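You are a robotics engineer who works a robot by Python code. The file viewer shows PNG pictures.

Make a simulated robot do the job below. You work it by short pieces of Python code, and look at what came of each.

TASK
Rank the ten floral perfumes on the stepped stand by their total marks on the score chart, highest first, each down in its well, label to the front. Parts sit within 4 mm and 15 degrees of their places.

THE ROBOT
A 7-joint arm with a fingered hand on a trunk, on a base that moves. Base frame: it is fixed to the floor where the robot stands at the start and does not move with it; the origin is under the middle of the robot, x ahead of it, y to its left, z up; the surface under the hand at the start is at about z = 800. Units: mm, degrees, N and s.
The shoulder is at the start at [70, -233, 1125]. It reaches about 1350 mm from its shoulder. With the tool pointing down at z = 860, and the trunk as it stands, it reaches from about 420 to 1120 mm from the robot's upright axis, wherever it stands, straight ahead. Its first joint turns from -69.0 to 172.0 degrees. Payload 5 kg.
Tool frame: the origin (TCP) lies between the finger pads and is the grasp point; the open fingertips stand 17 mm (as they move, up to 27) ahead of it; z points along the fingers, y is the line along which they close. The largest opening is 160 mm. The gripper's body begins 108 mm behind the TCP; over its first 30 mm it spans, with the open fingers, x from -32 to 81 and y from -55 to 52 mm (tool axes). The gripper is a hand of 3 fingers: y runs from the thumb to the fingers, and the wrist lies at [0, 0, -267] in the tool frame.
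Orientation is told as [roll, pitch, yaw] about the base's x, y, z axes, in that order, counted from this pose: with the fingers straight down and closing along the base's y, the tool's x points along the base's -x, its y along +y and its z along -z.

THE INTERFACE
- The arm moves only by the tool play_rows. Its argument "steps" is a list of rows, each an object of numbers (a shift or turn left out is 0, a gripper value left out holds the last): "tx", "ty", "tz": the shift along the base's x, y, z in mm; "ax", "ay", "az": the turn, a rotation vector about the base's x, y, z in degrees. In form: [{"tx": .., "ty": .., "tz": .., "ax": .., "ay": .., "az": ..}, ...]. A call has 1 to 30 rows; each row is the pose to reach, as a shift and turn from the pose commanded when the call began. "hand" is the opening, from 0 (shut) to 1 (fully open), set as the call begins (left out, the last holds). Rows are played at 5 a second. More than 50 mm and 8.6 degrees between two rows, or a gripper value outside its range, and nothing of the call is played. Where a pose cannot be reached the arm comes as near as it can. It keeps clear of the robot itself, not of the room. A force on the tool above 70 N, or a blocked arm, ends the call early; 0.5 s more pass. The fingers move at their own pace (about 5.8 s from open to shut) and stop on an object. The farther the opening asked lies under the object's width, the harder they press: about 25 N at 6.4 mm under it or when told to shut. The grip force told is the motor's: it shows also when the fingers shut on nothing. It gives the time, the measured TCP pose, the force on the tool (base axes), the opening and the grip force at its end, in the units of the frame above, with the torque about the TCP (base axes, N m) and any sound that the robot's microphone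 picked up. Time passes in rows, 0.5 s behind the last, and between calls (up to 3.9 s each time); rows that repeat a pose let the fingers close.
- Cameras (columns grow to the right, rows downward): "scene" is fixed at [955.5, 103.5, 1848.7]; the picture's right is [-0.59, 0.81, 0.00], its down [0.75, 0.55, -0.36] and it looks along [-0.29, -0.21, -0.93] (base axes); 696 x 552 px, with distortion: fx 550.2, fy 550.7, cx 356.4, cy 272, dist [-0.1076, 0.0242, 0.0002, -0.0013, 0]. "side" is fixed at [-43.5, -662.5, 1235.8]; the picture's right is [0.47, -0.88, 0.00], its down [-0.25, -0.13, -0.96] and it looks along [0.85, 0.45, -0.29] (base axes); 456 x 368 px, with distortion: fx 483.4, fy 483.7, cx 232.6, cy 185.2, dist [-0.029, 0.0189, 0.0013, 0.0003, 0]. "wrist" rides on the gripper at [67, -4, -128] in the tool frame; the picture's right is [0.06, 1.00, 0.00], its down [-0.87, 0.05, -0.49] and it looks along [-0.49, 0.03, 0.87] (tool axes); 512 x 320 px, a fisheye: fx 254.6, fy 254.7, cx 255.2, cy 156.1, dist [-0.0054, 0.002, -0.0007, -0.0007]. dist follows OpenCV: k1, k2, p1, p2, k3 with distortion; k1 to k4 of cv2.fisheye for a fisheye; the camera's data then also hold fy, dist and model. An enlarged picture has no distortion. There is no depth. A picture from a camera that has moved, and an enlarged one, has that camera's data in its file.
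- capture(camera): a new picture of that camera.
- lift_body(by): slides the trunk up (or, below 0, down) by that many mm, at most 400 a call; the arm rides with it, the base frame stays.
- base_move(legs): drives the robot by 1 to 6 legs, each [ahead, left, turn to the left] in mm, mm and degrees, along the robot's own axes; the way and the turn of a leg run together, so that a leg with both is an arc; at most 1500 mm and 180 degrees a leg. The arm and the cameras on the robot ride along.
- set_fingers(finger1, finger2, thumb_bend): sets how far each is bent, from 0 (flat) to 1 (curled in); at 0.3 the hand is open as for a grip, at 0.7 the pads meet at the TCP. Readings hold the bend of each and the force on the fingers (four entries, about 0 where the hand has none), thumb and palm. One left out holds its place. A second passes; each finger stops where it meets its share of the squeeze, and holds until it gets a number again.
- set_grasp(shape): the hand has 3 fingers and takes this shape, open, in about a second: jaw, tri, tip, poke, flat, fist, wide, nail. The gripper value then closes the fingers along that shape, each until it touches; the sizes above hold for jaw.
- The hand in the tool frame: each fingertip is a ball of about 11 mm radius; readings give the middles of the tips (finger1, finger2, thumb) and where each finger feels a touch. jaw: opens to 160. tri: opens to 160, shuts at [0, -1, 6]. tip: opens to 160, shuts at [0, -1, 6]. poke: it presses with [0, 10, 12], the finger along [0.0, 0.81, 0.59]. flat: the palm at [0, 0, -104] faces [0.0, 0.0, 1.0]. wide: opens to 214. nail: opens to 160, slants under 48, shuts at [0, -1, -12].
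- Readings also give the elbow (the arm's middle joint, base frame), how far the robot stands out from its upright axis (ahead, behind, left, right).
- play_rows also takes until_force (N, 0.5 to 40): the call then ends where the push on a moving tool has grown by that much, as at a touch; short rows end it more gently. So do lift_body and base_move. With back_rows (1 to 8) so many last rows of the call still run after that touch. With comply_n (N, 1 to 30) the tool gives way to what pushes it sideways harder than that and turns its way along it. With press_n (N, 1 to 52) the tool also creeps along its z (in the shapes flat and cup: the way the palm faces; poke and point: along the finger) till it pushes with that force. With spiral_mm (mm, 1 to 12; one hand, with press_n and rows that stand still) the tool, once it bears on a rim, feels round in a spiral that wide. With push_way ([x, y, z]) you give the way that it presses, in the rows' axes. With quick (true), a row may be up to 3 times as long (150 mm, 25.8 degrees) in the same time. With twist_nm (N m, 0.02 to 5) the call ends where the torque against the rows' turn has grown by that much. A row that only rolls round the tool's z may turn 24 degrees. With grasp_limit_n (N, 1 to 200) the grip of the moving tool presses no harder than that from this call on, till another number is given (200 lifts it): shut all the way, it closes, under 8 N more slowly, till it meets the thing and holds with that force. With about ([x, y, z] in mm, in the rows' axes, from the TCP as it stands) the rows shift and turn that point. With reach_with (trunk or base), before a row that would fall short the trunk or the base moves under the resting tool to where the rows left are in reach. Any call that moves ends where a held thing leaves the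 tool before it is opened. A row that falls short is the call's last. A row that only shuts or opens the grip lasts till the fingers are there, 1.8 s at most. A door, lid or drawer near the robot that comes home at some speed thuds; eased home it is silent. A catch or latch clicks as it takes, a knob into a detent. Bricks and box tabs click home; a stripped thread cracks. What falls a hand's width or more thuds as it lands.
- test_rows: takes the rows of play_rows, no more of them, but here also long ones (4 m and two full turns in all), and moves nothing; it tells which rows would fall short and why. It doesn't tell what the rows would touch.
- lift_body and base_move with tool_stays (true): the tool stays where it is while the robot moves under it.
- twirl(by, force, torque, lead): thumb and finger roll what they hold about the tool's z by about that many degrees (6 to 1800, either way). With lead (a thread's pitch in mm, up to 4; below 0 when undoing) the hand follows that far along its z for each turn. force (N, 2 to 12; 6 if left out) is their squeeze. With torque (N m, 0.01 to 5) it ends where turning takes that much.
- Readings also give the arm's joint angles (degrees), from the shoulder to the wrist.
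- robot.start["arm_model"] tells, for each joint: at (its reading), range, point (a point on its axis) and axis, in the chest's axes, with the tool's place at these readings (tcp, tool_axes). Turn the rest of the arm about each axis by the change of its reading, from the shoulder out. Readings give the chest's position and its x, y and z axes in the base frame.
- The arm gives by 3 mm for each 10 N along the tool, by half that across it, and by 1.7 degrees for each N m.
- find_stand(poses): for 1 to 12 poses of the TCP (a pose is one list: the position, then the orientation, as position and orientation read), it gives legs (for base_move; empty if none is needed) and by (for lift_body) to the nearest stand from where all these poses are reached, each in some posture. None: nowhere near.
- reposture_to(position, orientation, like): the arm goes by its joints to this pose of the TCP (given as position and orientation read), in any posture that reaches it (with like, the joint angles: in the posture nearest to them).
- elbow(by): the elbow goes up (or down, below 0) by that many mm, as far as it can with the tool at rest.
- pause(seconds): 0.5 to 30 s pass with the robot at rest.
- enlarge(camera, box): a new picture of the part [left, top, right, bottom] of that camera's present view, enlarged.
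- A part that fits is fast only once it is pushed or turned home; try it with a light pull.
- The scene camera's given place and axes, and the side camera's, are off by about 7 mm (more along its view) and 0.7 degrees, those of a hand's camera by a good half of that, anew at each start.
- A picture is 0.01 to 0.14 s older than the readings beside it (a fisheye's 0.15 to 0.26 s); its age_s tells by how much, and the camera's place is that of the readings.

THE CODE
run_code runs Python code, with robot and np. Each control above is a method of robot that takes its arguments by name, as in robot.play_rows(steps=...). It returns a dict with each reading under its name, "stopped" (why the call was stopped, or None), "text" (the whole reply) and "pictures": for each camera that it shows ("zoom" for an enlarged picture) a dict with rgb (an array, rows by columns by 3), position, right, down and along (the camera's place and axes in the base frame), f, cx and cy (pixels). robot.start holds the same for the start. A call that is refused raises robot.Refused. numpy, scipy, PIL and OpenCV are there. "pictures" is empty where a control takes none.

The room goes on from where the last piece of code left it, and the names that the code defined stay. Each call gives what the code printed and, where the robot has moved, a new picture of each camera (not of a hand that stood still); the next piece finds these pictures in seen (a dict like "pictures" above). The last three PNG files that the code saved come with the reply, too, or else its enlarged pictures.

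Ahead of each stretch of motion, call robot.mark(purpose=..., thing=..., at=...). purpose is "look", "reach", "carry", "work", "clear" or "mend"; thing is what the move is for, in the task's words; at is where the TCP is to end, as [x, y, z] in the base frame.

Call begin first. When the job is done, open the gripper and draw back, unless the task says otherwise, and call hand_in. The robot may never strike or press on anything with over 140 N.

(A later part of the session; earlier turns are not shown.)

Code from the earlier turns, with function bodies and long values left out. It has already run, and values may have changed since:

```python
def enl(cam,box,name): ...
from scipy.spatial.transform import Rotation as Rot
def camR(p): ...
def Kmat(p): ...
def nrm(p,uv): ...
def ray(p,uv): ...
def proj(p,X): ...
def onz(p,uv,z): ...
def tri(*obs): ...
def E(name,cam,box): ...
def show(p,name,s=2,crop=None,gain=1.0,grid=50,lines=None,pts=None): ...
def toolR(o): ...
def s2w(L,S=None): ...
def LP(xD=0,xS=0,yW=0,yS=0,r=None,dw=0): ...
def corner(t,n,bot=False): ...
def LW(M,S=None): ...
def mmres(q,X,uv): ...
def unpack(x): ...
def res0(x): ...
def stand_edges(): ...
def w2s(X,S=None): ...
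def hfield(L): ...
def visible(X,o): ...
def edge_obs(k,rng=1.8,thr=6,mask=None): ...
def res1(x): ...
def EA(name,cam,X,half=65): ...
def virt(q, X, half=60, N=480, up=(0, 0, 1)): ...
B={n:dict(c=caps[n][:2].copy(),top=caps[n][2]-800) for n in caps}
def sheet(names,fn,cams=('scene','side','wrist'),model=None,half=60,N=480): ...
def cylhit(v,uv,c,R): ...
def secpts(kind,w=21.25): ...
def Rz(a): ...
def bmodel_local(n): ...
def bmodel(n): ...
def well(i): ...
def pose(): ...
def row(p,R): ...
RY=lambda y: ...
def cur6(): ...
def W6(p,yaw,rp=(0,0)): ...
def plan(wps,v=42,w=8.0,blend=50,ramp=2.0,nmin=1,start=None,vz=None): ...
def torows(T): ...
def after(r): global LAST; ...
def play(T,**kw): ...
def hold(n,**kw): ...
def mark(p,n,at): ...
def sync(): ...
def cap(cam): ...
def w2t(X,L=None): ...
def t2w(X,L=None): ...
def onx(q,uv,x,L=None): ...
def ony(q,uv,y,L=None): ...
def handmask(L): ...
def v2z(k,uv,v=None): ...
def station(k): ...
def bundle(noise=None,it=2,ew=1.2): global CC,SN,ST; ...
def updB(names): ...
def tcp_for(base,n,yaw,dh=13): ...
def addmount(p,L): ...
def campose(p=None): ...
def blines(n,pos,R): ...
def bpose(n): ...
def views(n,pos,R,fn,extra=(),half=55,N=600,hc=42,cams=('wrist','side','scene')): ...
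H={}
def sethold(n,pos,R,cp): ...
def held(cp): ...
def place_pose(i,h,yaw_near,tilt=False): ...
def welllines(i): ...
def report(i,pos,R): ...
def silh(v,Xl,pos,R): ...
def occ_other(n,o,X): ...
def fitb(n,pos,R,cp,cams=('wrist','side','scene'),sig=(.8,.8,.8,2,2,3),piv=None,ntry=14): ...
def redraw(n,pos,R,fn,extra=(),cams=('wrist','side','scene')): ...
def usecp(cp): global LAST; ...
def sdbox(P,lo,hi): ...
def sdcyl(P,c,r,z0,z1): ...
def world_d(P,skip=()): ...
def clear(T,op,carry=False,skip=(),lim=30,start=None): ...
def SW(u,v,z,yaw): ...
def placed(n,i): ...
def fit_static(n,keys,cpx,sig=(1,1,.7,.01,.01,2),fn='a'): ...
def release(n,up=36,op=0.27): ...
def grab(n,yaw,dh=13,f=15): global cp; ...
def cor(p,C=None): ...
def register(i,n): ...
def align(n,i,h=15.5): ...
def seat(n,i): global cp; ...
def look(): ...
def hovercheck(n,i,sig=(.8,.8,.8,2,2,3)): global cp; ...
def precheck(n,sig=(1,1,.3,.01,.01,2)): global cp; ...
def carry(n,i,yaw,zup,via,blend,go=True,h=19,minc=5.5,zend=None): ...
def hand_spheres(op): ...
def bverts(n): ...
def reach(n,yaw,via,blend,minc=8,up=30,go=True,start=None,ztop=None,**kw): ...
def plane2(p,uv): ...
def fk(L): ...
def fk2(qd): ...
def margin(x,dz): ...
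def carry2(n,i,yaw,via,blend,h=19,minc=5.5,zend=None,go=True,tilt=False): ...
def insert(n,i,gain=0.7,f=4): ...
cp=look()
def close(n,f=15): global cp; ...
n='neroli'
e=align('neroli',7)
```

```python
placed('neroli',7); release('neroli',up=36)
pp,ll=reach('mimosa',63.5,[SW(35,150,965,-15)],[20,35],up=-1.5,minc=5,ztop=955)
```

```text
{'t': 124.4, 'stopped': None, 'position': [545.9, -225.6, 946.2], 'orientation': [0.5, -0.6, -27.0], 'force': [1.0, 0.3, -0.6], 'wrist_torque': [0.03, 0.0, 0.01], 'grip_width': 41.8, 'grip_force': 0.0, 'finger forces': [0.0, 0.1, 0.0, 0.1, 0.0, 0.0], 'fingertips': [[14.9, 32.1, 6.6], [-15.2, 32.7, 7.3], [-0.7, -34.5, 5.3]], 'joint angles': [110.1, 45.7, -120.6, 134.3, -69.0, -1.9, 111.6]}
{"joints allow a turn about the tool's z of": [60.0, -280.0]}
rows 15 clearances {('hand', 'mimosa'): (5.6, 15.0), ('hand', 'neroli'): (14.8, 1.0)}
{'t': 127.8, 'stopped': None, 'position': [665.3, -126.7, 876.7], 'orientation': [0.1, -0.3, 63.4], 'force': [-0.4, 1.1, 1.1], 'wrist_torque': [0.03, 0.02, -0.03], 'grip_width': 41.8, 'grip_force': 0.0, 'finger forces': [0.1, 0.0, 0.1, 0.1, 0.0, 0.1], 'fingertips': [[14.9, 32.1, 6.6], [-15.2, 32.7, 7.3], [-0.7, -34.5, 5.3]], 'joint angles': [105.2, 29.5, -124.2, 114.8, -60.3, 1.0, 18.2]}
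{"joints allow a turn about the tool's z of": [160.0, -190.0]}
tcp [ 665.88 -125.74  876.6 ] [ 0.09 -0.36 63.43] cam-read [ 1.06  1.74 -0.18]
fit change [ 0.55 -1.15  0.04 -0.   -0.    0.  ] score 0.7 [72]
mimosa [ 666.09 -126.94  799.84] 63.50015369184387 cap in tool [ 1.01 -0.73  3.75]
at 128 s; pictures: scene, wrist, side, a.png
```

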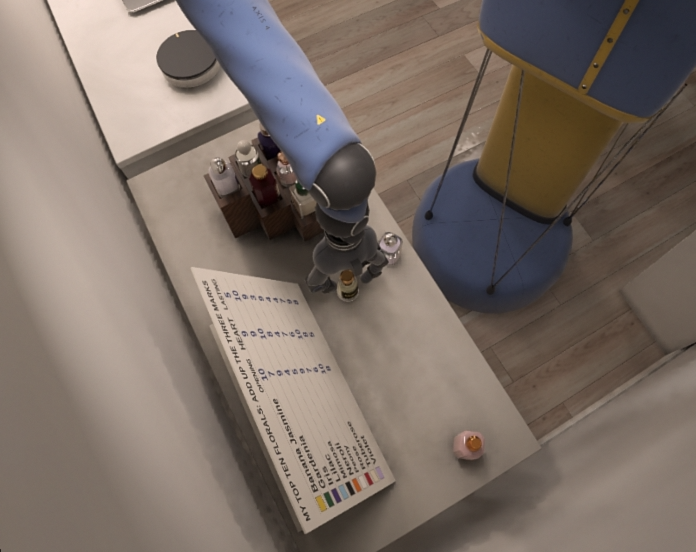

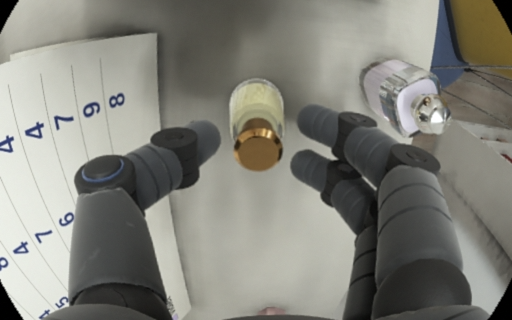

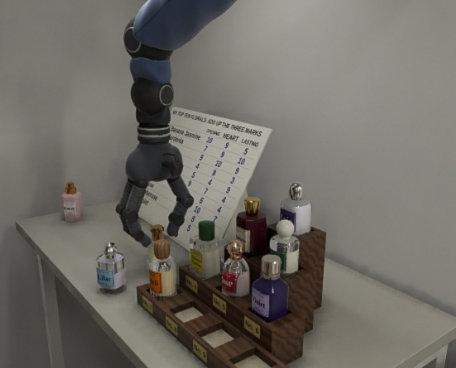

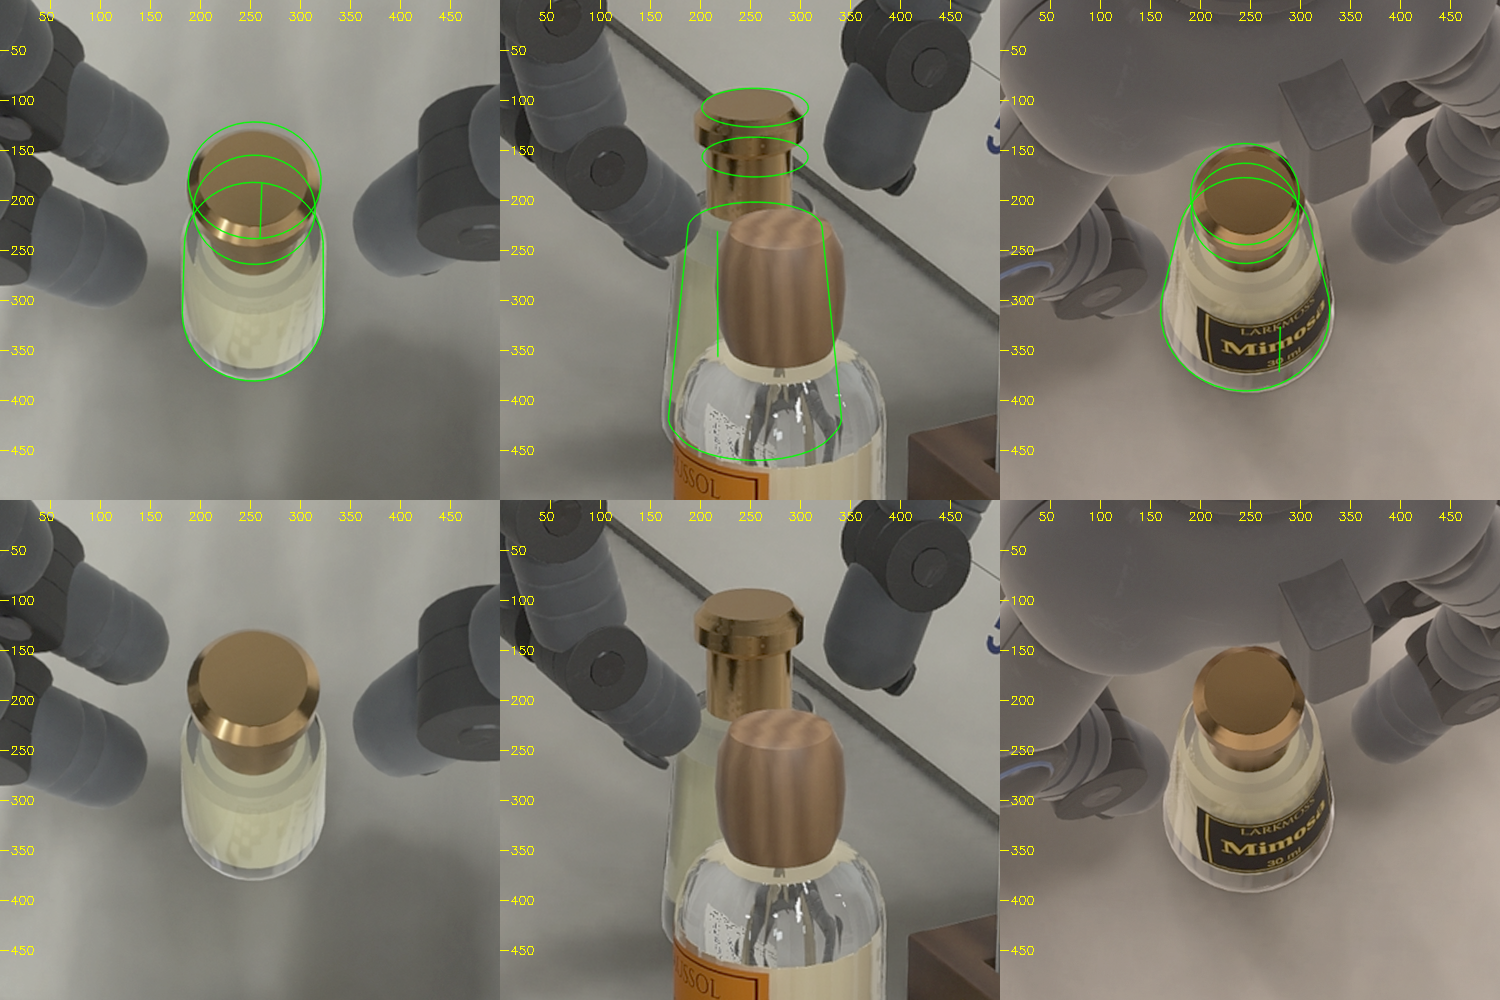

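```python
def close(n,nudge=None,f=15):
    global cp
    if nudge is None: r=hold(3,hand=0.0,grasp_limit_n=f)
    else:
        e=cur6(); e[:3]=t2w(nudge); r=play(np.array([e]*8),hand=0.0,grasp_limit_n=f)
    ff=r['finger forces']; cp=look(); sethold(n,*bpose(n),cp); views(n,*held(cp),'b',N=500)
    assert min(ff[0],ff[1],ff[4])>2 and 4<r['grip_width']<23
n='mimosa'; B[n].update(c=np.array([665.9,-126.6]),lab=65)
close(n,nudge=[0.6,-2.4,0])
T=carry(n,8,155,1030,[SW(25,130,1025,140)],[60,40,40],go=False,zend=1015)
x=place_pose(8,1,155)
for op in (10,30,36): clear(x[None],op,skip=(n,),start=x)
```

```text
{'t': 129.8, 'stopped': None, 'position': [669.0, -127.5, 878.1], 'orientation': [0.2, -0.4, 63.4], 'force': [-1.0, 1.4, 1.3], 'wrist_torque': [0.11, 0.11, 0.01], 'grip_width': 10.6, 'grip_force': 10.6, 'finger forces': [6.0, 8.4, 0.0, 0.1, 11.1, 0.1], 'fingertips': [[14.7, 18.2, 7.1], [-14.3, 18.8, 8.3], [0.1, -17.0, 4.6]], 'joint angles': [105.2, 29.8, -124.2, 114.6, -60.3, 1.3, 17.8]}
{'mean force': [0.07, 0.22, 0.45], 'touch': [[8.9, 14.2, 16.2], [-8.9, 16.2, 13.9], [-1.1, -7.7, 3.7]], "joints allow a turn about the tool's z of": [160.0, -190.0]}
tcp [ 668.78 -127.12  878.04] [ 0.2  -0.48 63.4 ] cam-read [-0.4   0.69 -0.11]
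in hand [ 1.48  2.53 78.24] label 178.40268867529574 axis [-0.008, 0.004, -1.0]
rows 19 clearances {('hand', 'neroli'): (17.5, 19.0), ('hand', 'rose'): (16.7, 19.0), ('hand', 'banana'): (27.7, 19.0), ('bottle', 'stand'): (6.4, 19.0), ('bottle', 'neroli'): (21.1, 14.75), ('bottle', 'banana'): (20.4, 15.5)}
every row is in reach
rows 1 clearances {('hand', 'stand'): (19.2, 0.0), ('hand', 'neroli'): (8.3, 1.0), ('hand', 'rose'): (15.2, 1.0), ('hand', 'banana'): (26.4, 0.0)}
rows 1 clearances {('hand', 'stand'): (19.4, 1.0), ('hand', 'neroli'): (4.3, 0.0), ('hand', 'rose'): (15.1, 0.0), ('hand', 'banana'): (26.3, 1.0)}
rows 1 clearances {('hand', 'stand'): (19.4, 0.0), ('hand', 'neroli'): (2.8, 0.0), ('hand', 'rose'): (15.4, 1.0), ('hand', 'banana'): (26.2, 0.0)}
at 130 s; pictures: scene, wrist, side, b.png
```

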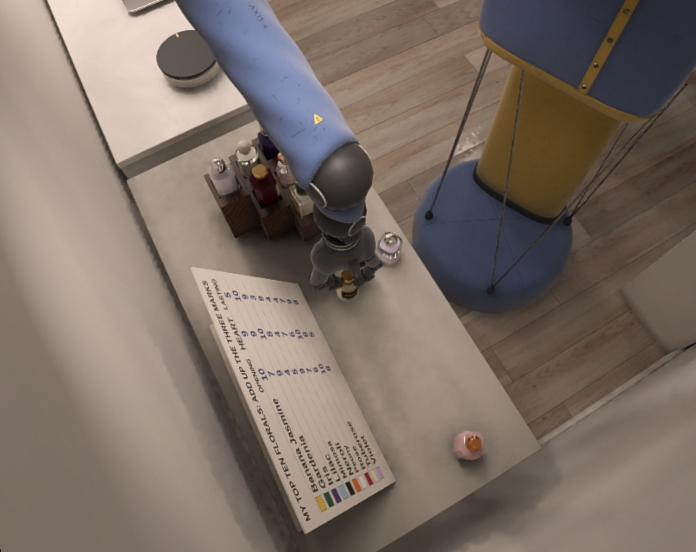

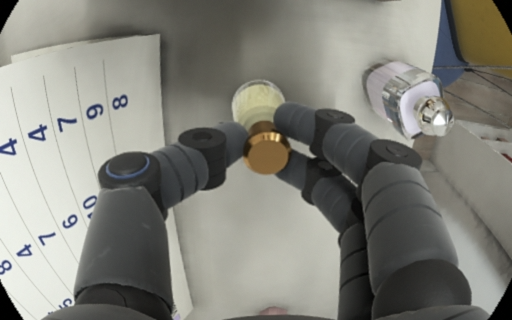

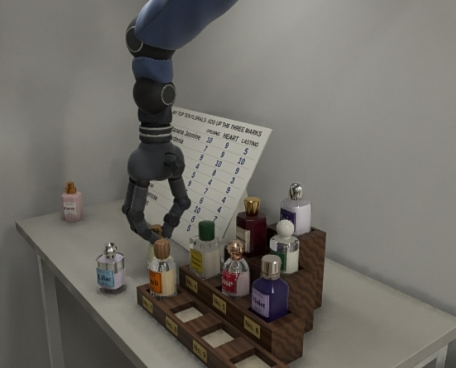

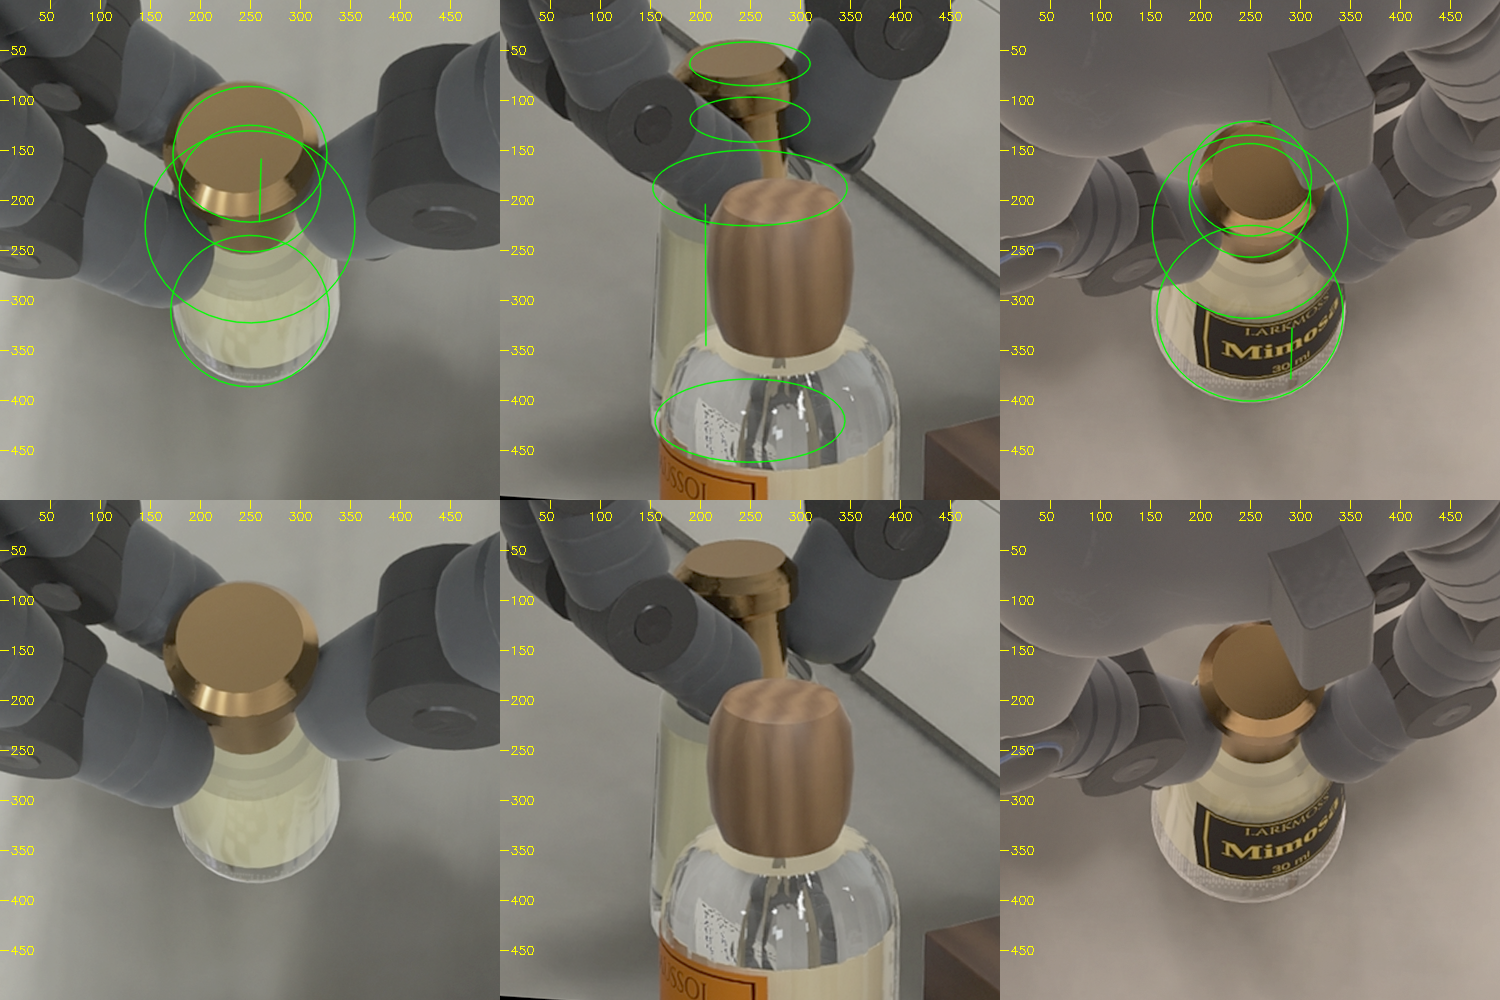

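```python
H['p']=np.array([1.0,1.3,78.2]); H['R']=Rot.from_rotvec([np.radians(2.0),0,0]).as_matrix()@H['R']
carry(n,8,155,1032,[SW(25,130,1028,140)],[60,40,40],zend=1020,h=21)
```

```text
rows 19 clearances {('hand', 'neroli'): (19.5, 19.0), ('hand', 'rose'): (16.7, 19.0), ('hand', 'banana'): (27.3, 18.75), ('bottle', 'stand'): (7.8, 19.0), ('bottle', 'neroli'): (25.7, 14.5), ('bottle', 'banana'): (21.1, 15.75)}
every row is in reach
{'t': 134.3, 'stopped': None, 'position': [509.2, -295.3, 916.4], 'orientation': [-0.4, 0.0, 153.0], 'force': [0.6, -0.8, -0.6], 'wrist_torque': [0.06, 0.01, 0.0], 'grip_width': 11.1, 'grip_force': 15.1, 'finger forces': [9.0, 9.9, 0.0, 0.1, 15.0, 0.1], 'fingertips': [[14.3, 17.8, 5.3], [-14.5, 19.2, 6.7], [0.0, -15.9, 5.3]], 'joint angles': [111.8, 54.1, -128.0, 136.9, -66.9, -5.9, -75.6]}
{'touch': [[9.0, 13.9, 14.0], [-8.9, 13.8, 9.9], [-1.5, -7.3, 4.1]], "joints allow a turn about the tool's z of": [240.0, -90.0]}
tcp [ 509.56 -294.77  915.79] [ -0.48   0.07 153.03] cam-read [ 0.65  0.96 -1.11]
register 28 [ 0.75  0.24  0.09  0.05 -0.12 -0.08]
fit change [ 0.31 -1.09  0.51  3.5   0.29  0.  ] score 0.59 [51, 120, 85]
in hand [-0.57 -1.68 77.42] label 178.4196164986744 axis [0.024, 0.09, -0.996]
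bottom vs well (back,left,up) [-3.23  2.25 19.79] yaw err -0.283627685921374 tilt [ 1.09 -5.61]
at 134 s; pictures: scene, wrist, side, a.png
```

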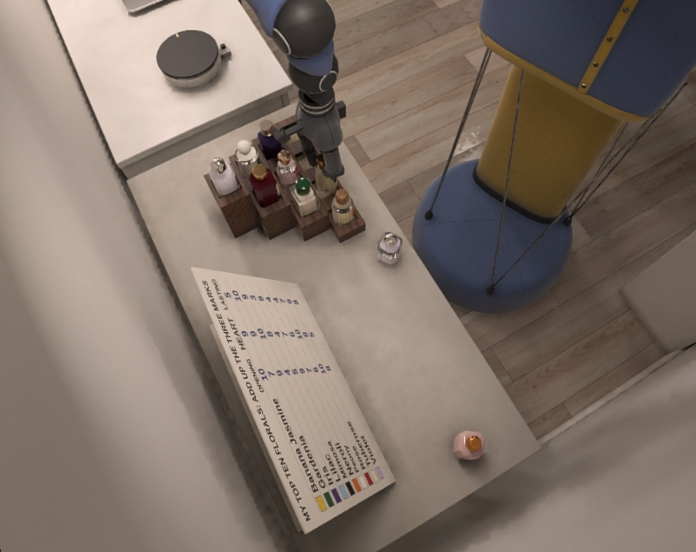

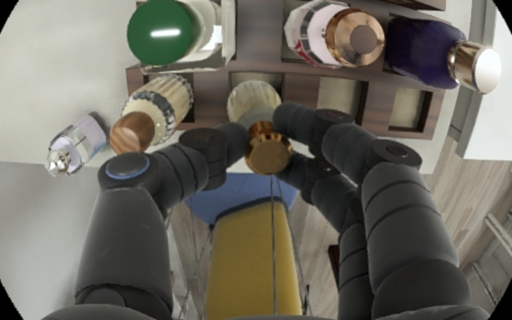

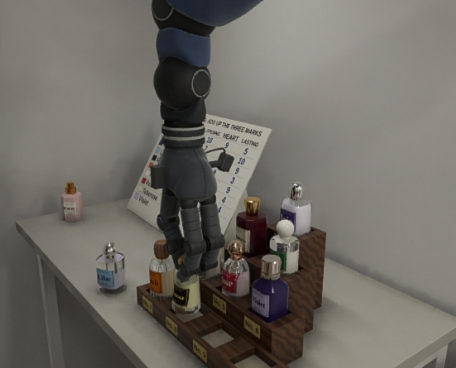

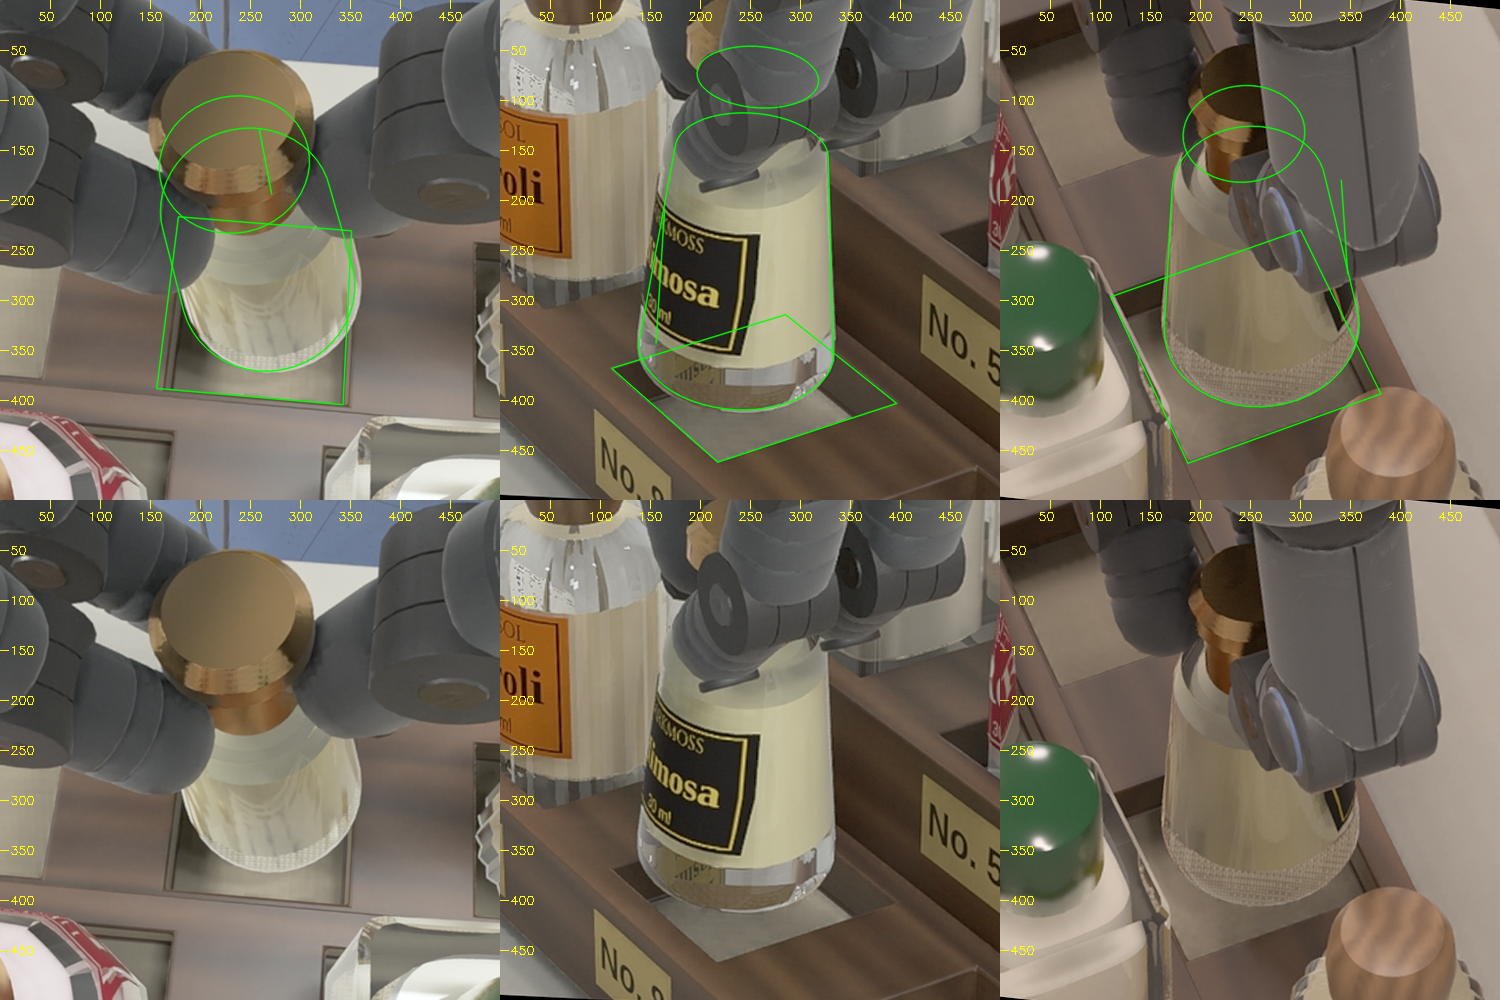

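```python
hovercheck('mimosa',8,sig=(.6,.6,.6,1,1,1))
def place_part(i,h,k):
    a=place_pose(i,h,cur6()[5],True); o=a[3:].copy(); o[:2]*=k
    return np.r_[well(i)+[0,0,h]-toolR(o)@H['p'],o]
for k in (0.5,0.75,1):
    x=place_part(8,1,k); print(k,x)
    for op in (11,28): clear(x[None],op,skip=(n,),start=x,lim=20)
```

```text
tcp [ 509.1  -295.18  915.37] [ -0.39   0.09 153.05] cam-read [ 0.75  0.84 -0.09]
register 32 [ 0.74  0.33  0.    0.05 -0.15 -0.05]
fit change [ 0.01 -0.29 -0.12  0.33 -0.06  0.  ] score 0.62 [50, 120, 84]
in hand [-0.55 -1.82 77.5 ] label 178.41368310186394 axis [0.025, 0.096, -0.995]
bottom vs well (back,left,up) [-3.25  2.34 19.83] yaw err -0.23481725854958313 tilt [ 1.18 -5.92]
0.5 [ 512.13 -294.53  896.67    2.75    0.73  153.47]
rows 1 clearances {('hand', 'stand'): (18.8, 1.0), ('hand', 'neroli'): (5.7, 0.0), ('hand', 'rose'): (14.3, 1.0)}
rows 1 clearances {('hand', 'stand'): (19.3, 1.0), ('hand', 'neroli'): (2.9, 0.0), ('hand', 'rose'): (14.1, 0.0)}
0.75 [ 512.53 -292.64  896.6     4.13    1.09  153.47]
rows 1 clearances {('hand', 'stand'): (19.4, 1.0), ('hand', 'neroli'): (2.8, 0.0), ('hand', 'rose'): (15.1, 1.0)}
rows 1 clearances {('hand', 'neroli'): (0.1, 1.0), ('hand', 'rose'): (14.7, 0.0)}
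1 [ 512.92 -290.76  896.48    5.51    1.46  153.47]
rows 1 clearances {('hand', 'stand'): (19.9, 0.0), ('hand', 'neroli'): (-0.1, 0.0), ('hand', 'rose'): (16.0, 0.0)}
rows 1 clearances {('hand', 'neroli'): (-2.7, 1.0), ('hand', 'rose'): (15.4, 0.0)}
at 134 s; pictures: a.png
```

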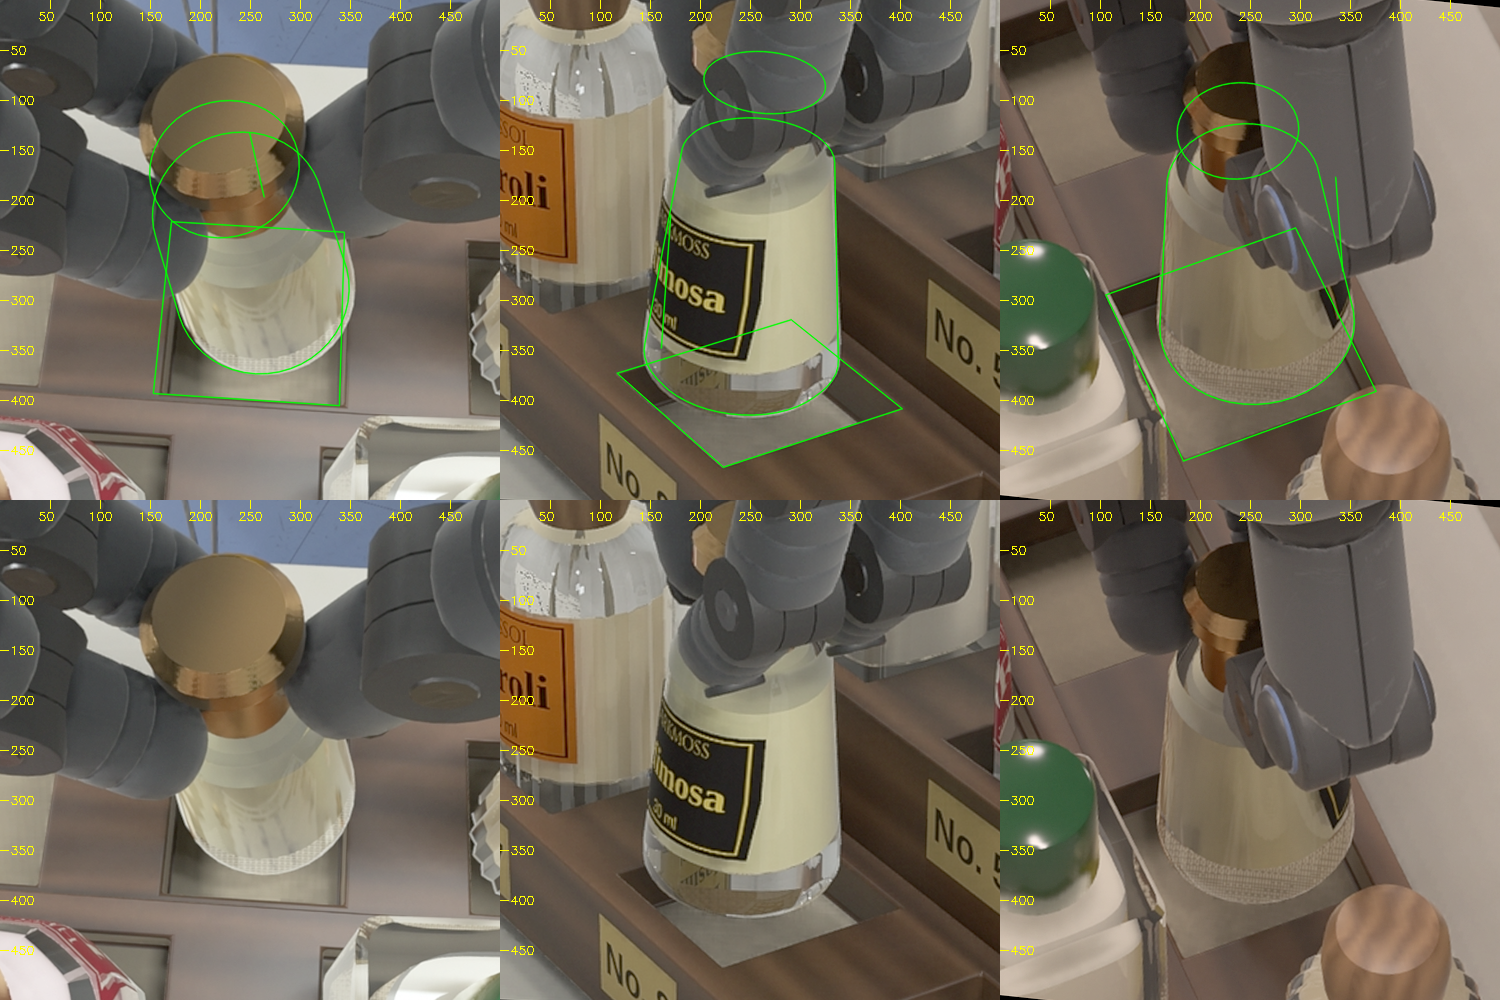

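```python
tg=place_part(8,16.5,0.55); mark('carry',n,place_part(8,1,0.55))
play(plan([tg],v=4,w=1.5,ramp=1)); hovercheck(n,8,sig=(.6,.6,.6,1,1,1))
e=np.abs((w2s(held(cp)[0])-w2s(well(8)))[:2]).max()
if e<2.2: seat(n,8)
```

```text
{'t': 135.4, 'stopped': None, 'position': [513.1, -294.9, 913.4], 'orientation': [3.0, 0.8, 153.6], 'force': [0.2, 0.5, -1.9], 'wrist_torque': [-0.01, 0.01, -0.02], 'grip_width': 10.1, 'grip_force': 15.6, 'finger forces': [9.1, 9.2, 0.1, 0.1, 14.1, 0.1], 'fingertips': [[15.2, 16.0, 5.5], [-14.1, 17.2, 7.6], [-0.2, -16.9, 5.6]], 'joint angles': [111.4, 50.6, -128.0, 136.1, -68.9, -5.5, -73.5]}
{'touch': [[8.4, 11.0, 7.3], [-10.1, 12.9, 9.5], [-2.0, -8.1, 4.8]], "joints allow a turn about the tool's z of": [240.0, -100.0]}
tcp [ 513.34 -294.2   913.4 ] [  2.94   0.8  153.57] cam-read [ 0.43  1.26 -0.  ]
register 29 [ 0.12  0.16 -0.37  0.02 -0.05  0.03]
fit change [-0.54  0.02 -1.29 -1.9  -0.26  0.  ] score 0.56 [50, 125, 57]
in hand [ 0.31  0.35 78.98] label 178.4693736812148 axis [0.007, 0.068, -0.998]
bottom vs well (back,left,up) [ 1.8  -1.31 16.8 ] yaw err 0.18918133209945154 tilt [-0.43 -0.99]
{'t': 137.4, 'stopped': "stopped in row 7: the force on the tool changed by as much as was asked; the commanded pose now lies on the row's line, as far along as the tool got", 'position': [512.2, -292.0, 897.9], 'orientation': [3.0, 0.8, 153.6], 'force': [-0.4, 0.0, -0.6], 'wrist_torque': [-0.01, 0.01, 0.01], 'grip_width': 11.1, 'grip_force': 15.2, 'finger forces': [11.3, 10.4, 0.0, 0.0, 15.5, 0.0], 'fingertips': [[15.2, 16.0, 5.5], [-14.7, 18.2, 7.4], [-0.2, -16.9, 5.6]], 'joint angles': [109.5, 50.2, -128.2, 135.5, -68.2, -7.2, -73.6]}
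{'touch': [[10.1, 11.8, 8.4], [-9.9, 13.0, 11.0], [-1.5, -8.6, 4.0]], "joints allow a turn about the tool's z of": [240.0, -100.0], 'stopped in row 7': "the force on the tool changed by as much as was asked; the commanded pose now lies on the row's line, as far along as the tool got"}
bottom above floor 0.8805115288346315
tcp [ 511.91 -291.71  897.78] [  2.92   0.8  153.62] cam-read [-0.52  0.52 -0.22]
bottom vs well (back,left,up) [-0.46 -0.03  0.76] yaw err 0.2157515295504595 tilt [-0.45 -0.99]
at 137 s; pictures: scene, wrist, side, a.png, b.png
```

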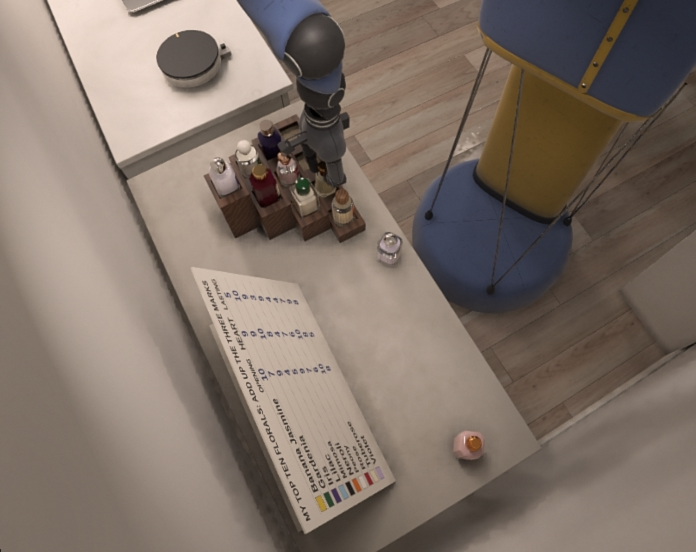

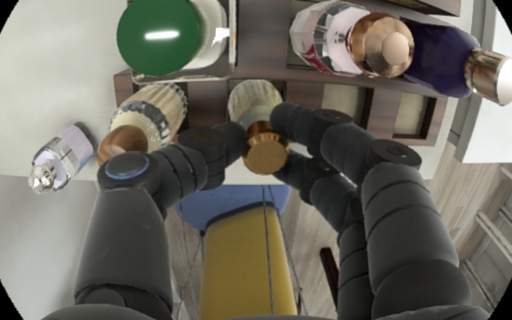

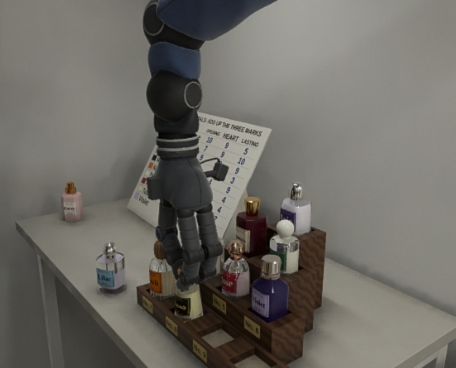

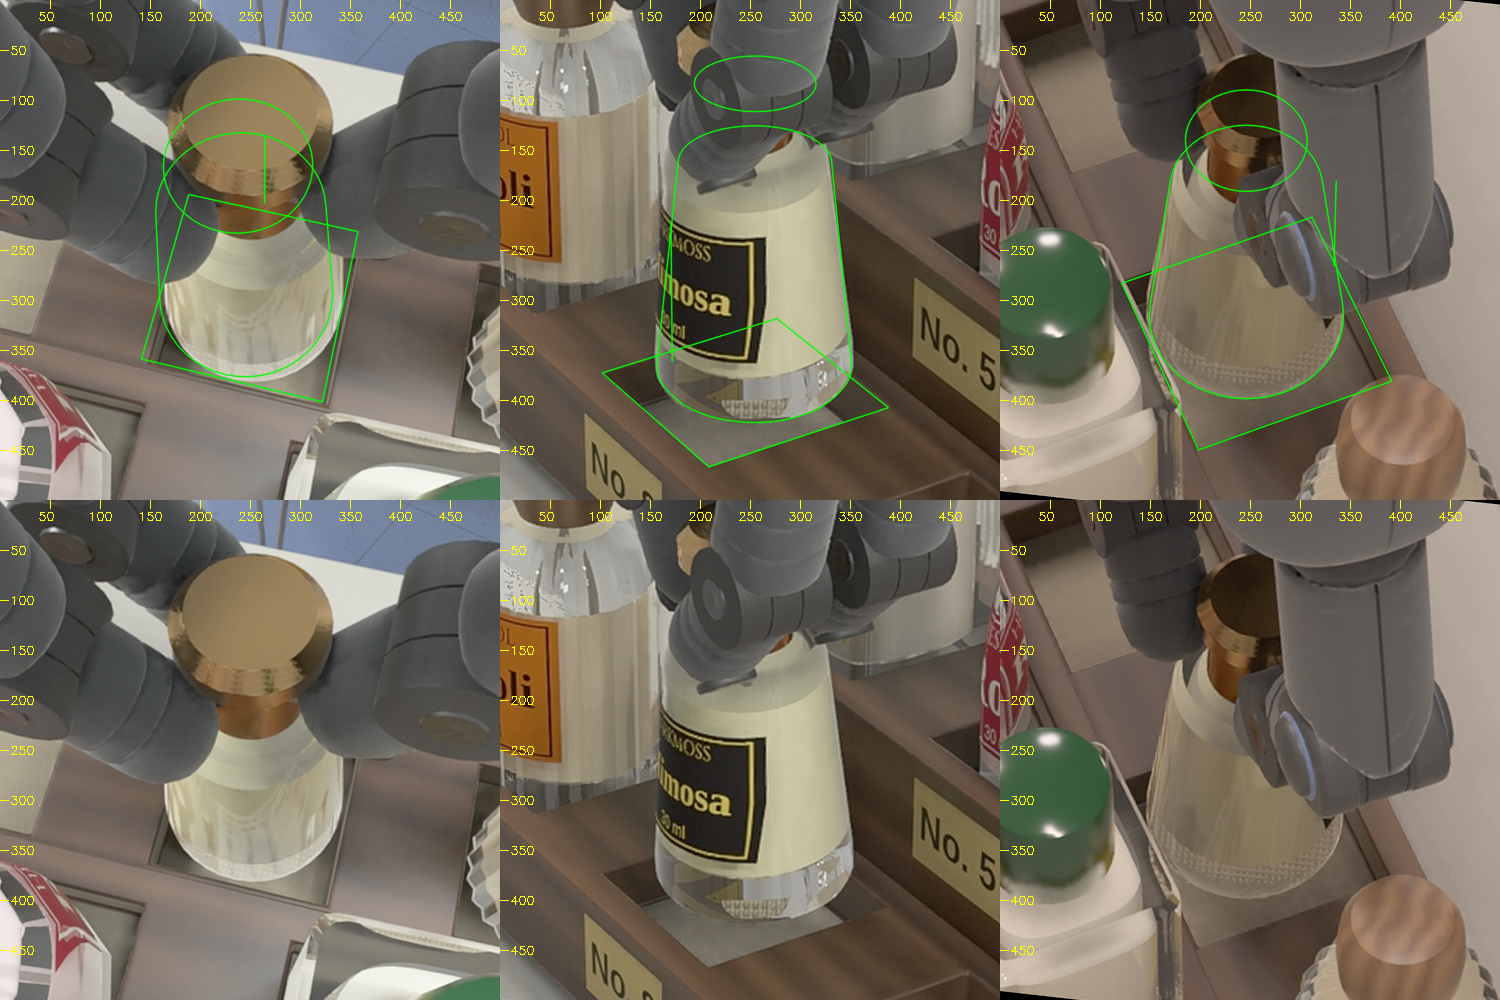

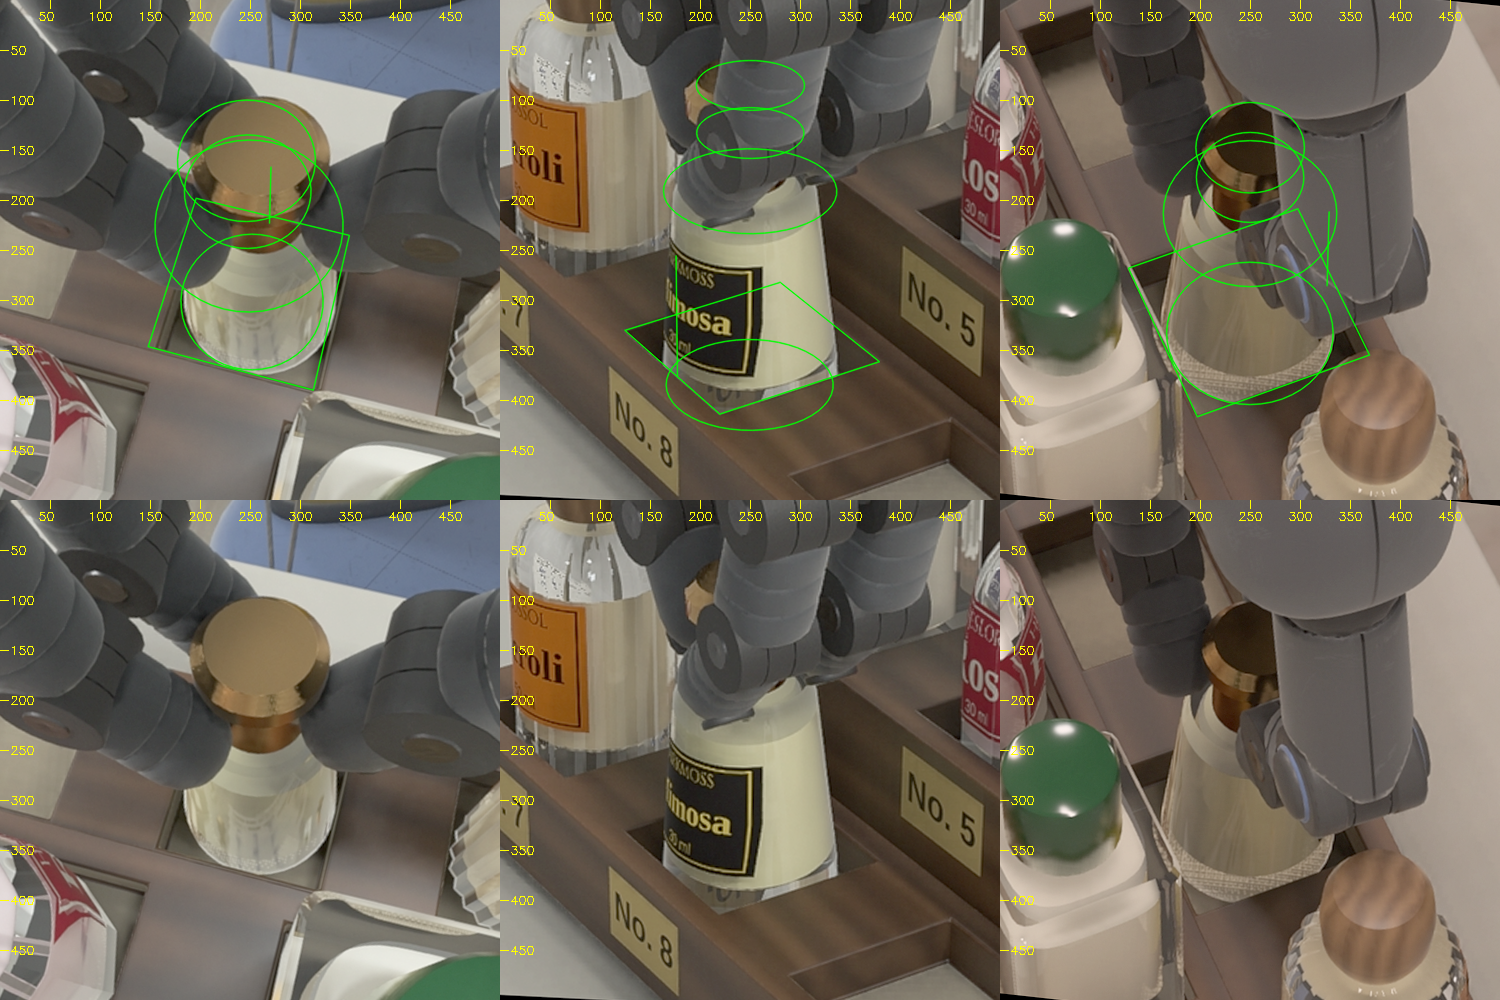

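```python
placed('mimosa',8); release('mimosa',up=44,op=0.2)
pp,ll=reach('peony',26,[SW(20,60,990,148)],[25,45],up=-3.5,minc=2,ztop=985)
```

```text
{'t': 139.9, 'stopped': None, 'position': [513.5, -292.7, 941.7], 'orientation': [2.8, 0.8, 153.5], 'force': [-0.9, -0.3, 0.1], 'wrist_torque': [-0.02, 0.01, -0.03], 'grip_width': 31.0, 'grip_force': 0.1, 'finger forces': [0.1, 0.0, 0.0, 0.0, 0.0, 0.0], 'fingertips': [[14.7, 27.4, 6.2], [-15.0, 26.2, 6.8], [0.1, -28.2, 5.7]], 'joint angles': [113.5, 51.3, -125.9, 137.2, -71.0, -2.5, -72.6]}
{"joints allow a turn about the tool's z of": [240.0, -100.0]}
rows 21 clearances {('hand', 'mimosa'): (24.7, 0.0), ('hand', 'peony'): (1.9, 21.0), ('hand', 'neroli'): (17.8, 0.0), ('hand', 'rose'): (22.4, 0.0), ('hand', 'banana'): (27.9, 0.0)}
Traceback (most recent call last):
  File "code61", line 3, in <module>
    pp,ll=reach('peony',26,[SW(20,60,990,148)],[25,45],up=-3.5,minc=2,ztop=985)
          ~~~~~^^^^^^^^^^^^^^^^^^^^^^^^^^^^^^^^^^^^^^^^^^^^^^^^^^^^^^^^^^^^^^^^
  File "code35", line 6, in reach
    assert min(v[0] for v in b.values())>minc
           ^^^^^^^^^^^^^^^^^^^^^^^^^^^^^^^^^^
AssertionError
at 140 s; pictures: scene, wrist, side
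```

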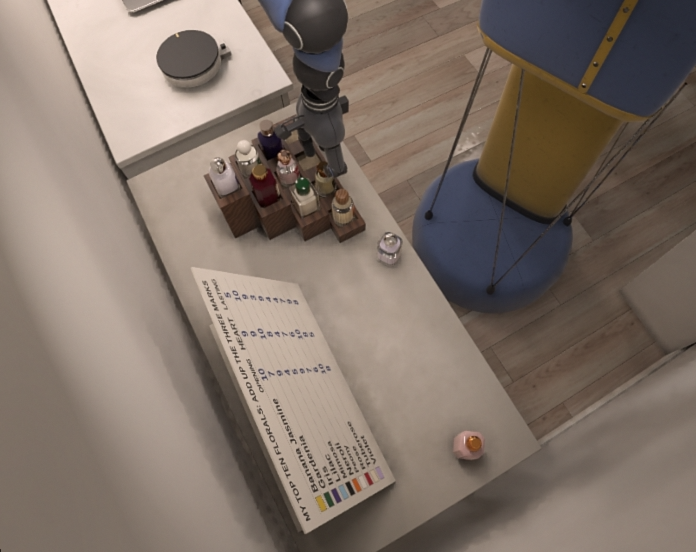

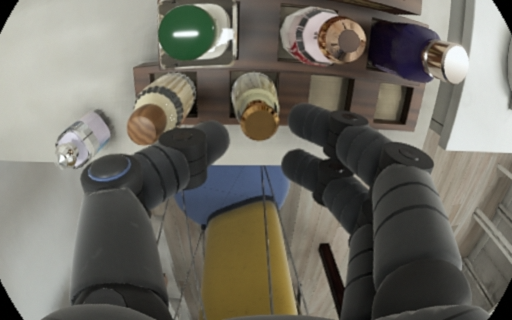

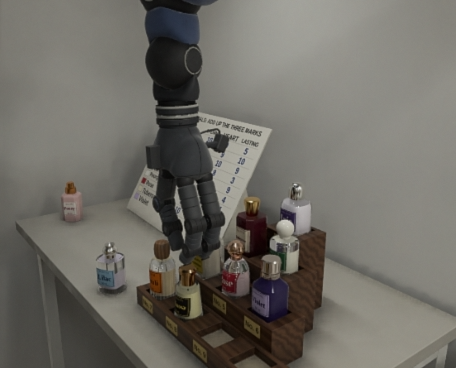

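```python
pp,ll=reach('peony',26,[SW(20,60,990,148)],[25,45],up=14,minc=5,ztop=985)
```

```text
rows 20 clearances {('hand', 'mimosa'): (24.7, 0.0), ('hand', 'peony'): (7.4, 20.0), ('hand', 'neroli'): (17.8, 0.0), ('hand', 'rose'): (22.4, 0.0), ('hand', 'banana'): (27.9, 0.0)}
{'t': 145.0, 'stopped': None, 'position': [784.8, 223.9, 902.0], 'orientation': [0.4, 0.2, 26.1], 'force': [-0.7, 0.2, 0.3], 'wrist_torque': [0.02, -0.02, 0.02], 'grip_width': 42.0, 'grip_force': 0.1, 'finger forces': [0.0, 0.0, 0.0, 0.1, 0.0, 0.0], 'fingertips': [[14.3, 32.4, 7.0], [-14.4, 32.7, 7.0], [0.6, -32.7, 5.2]], 'joint angles': [98.0, -4.6, -112.6, 75.3, -69.1, 13.6, 54.8]}
{"joints allow a turn about the tool's z of": [120.0, -250.0]}
tcp [785.36 224.18 902.36] [ 0.4   0.15 26.08] cam-read [1.02 0.51 0.65]
fit change [ 0.93 -2.2  -0.03 -0.   -0.    1.4 ] score 0.64 [58]
peony [785.51 224.65 799.77] 207.40265062755682 cap in tool [-0.39  0.22 19.59]
at 145 s; pictures: scene, wrist, side, a.png
```

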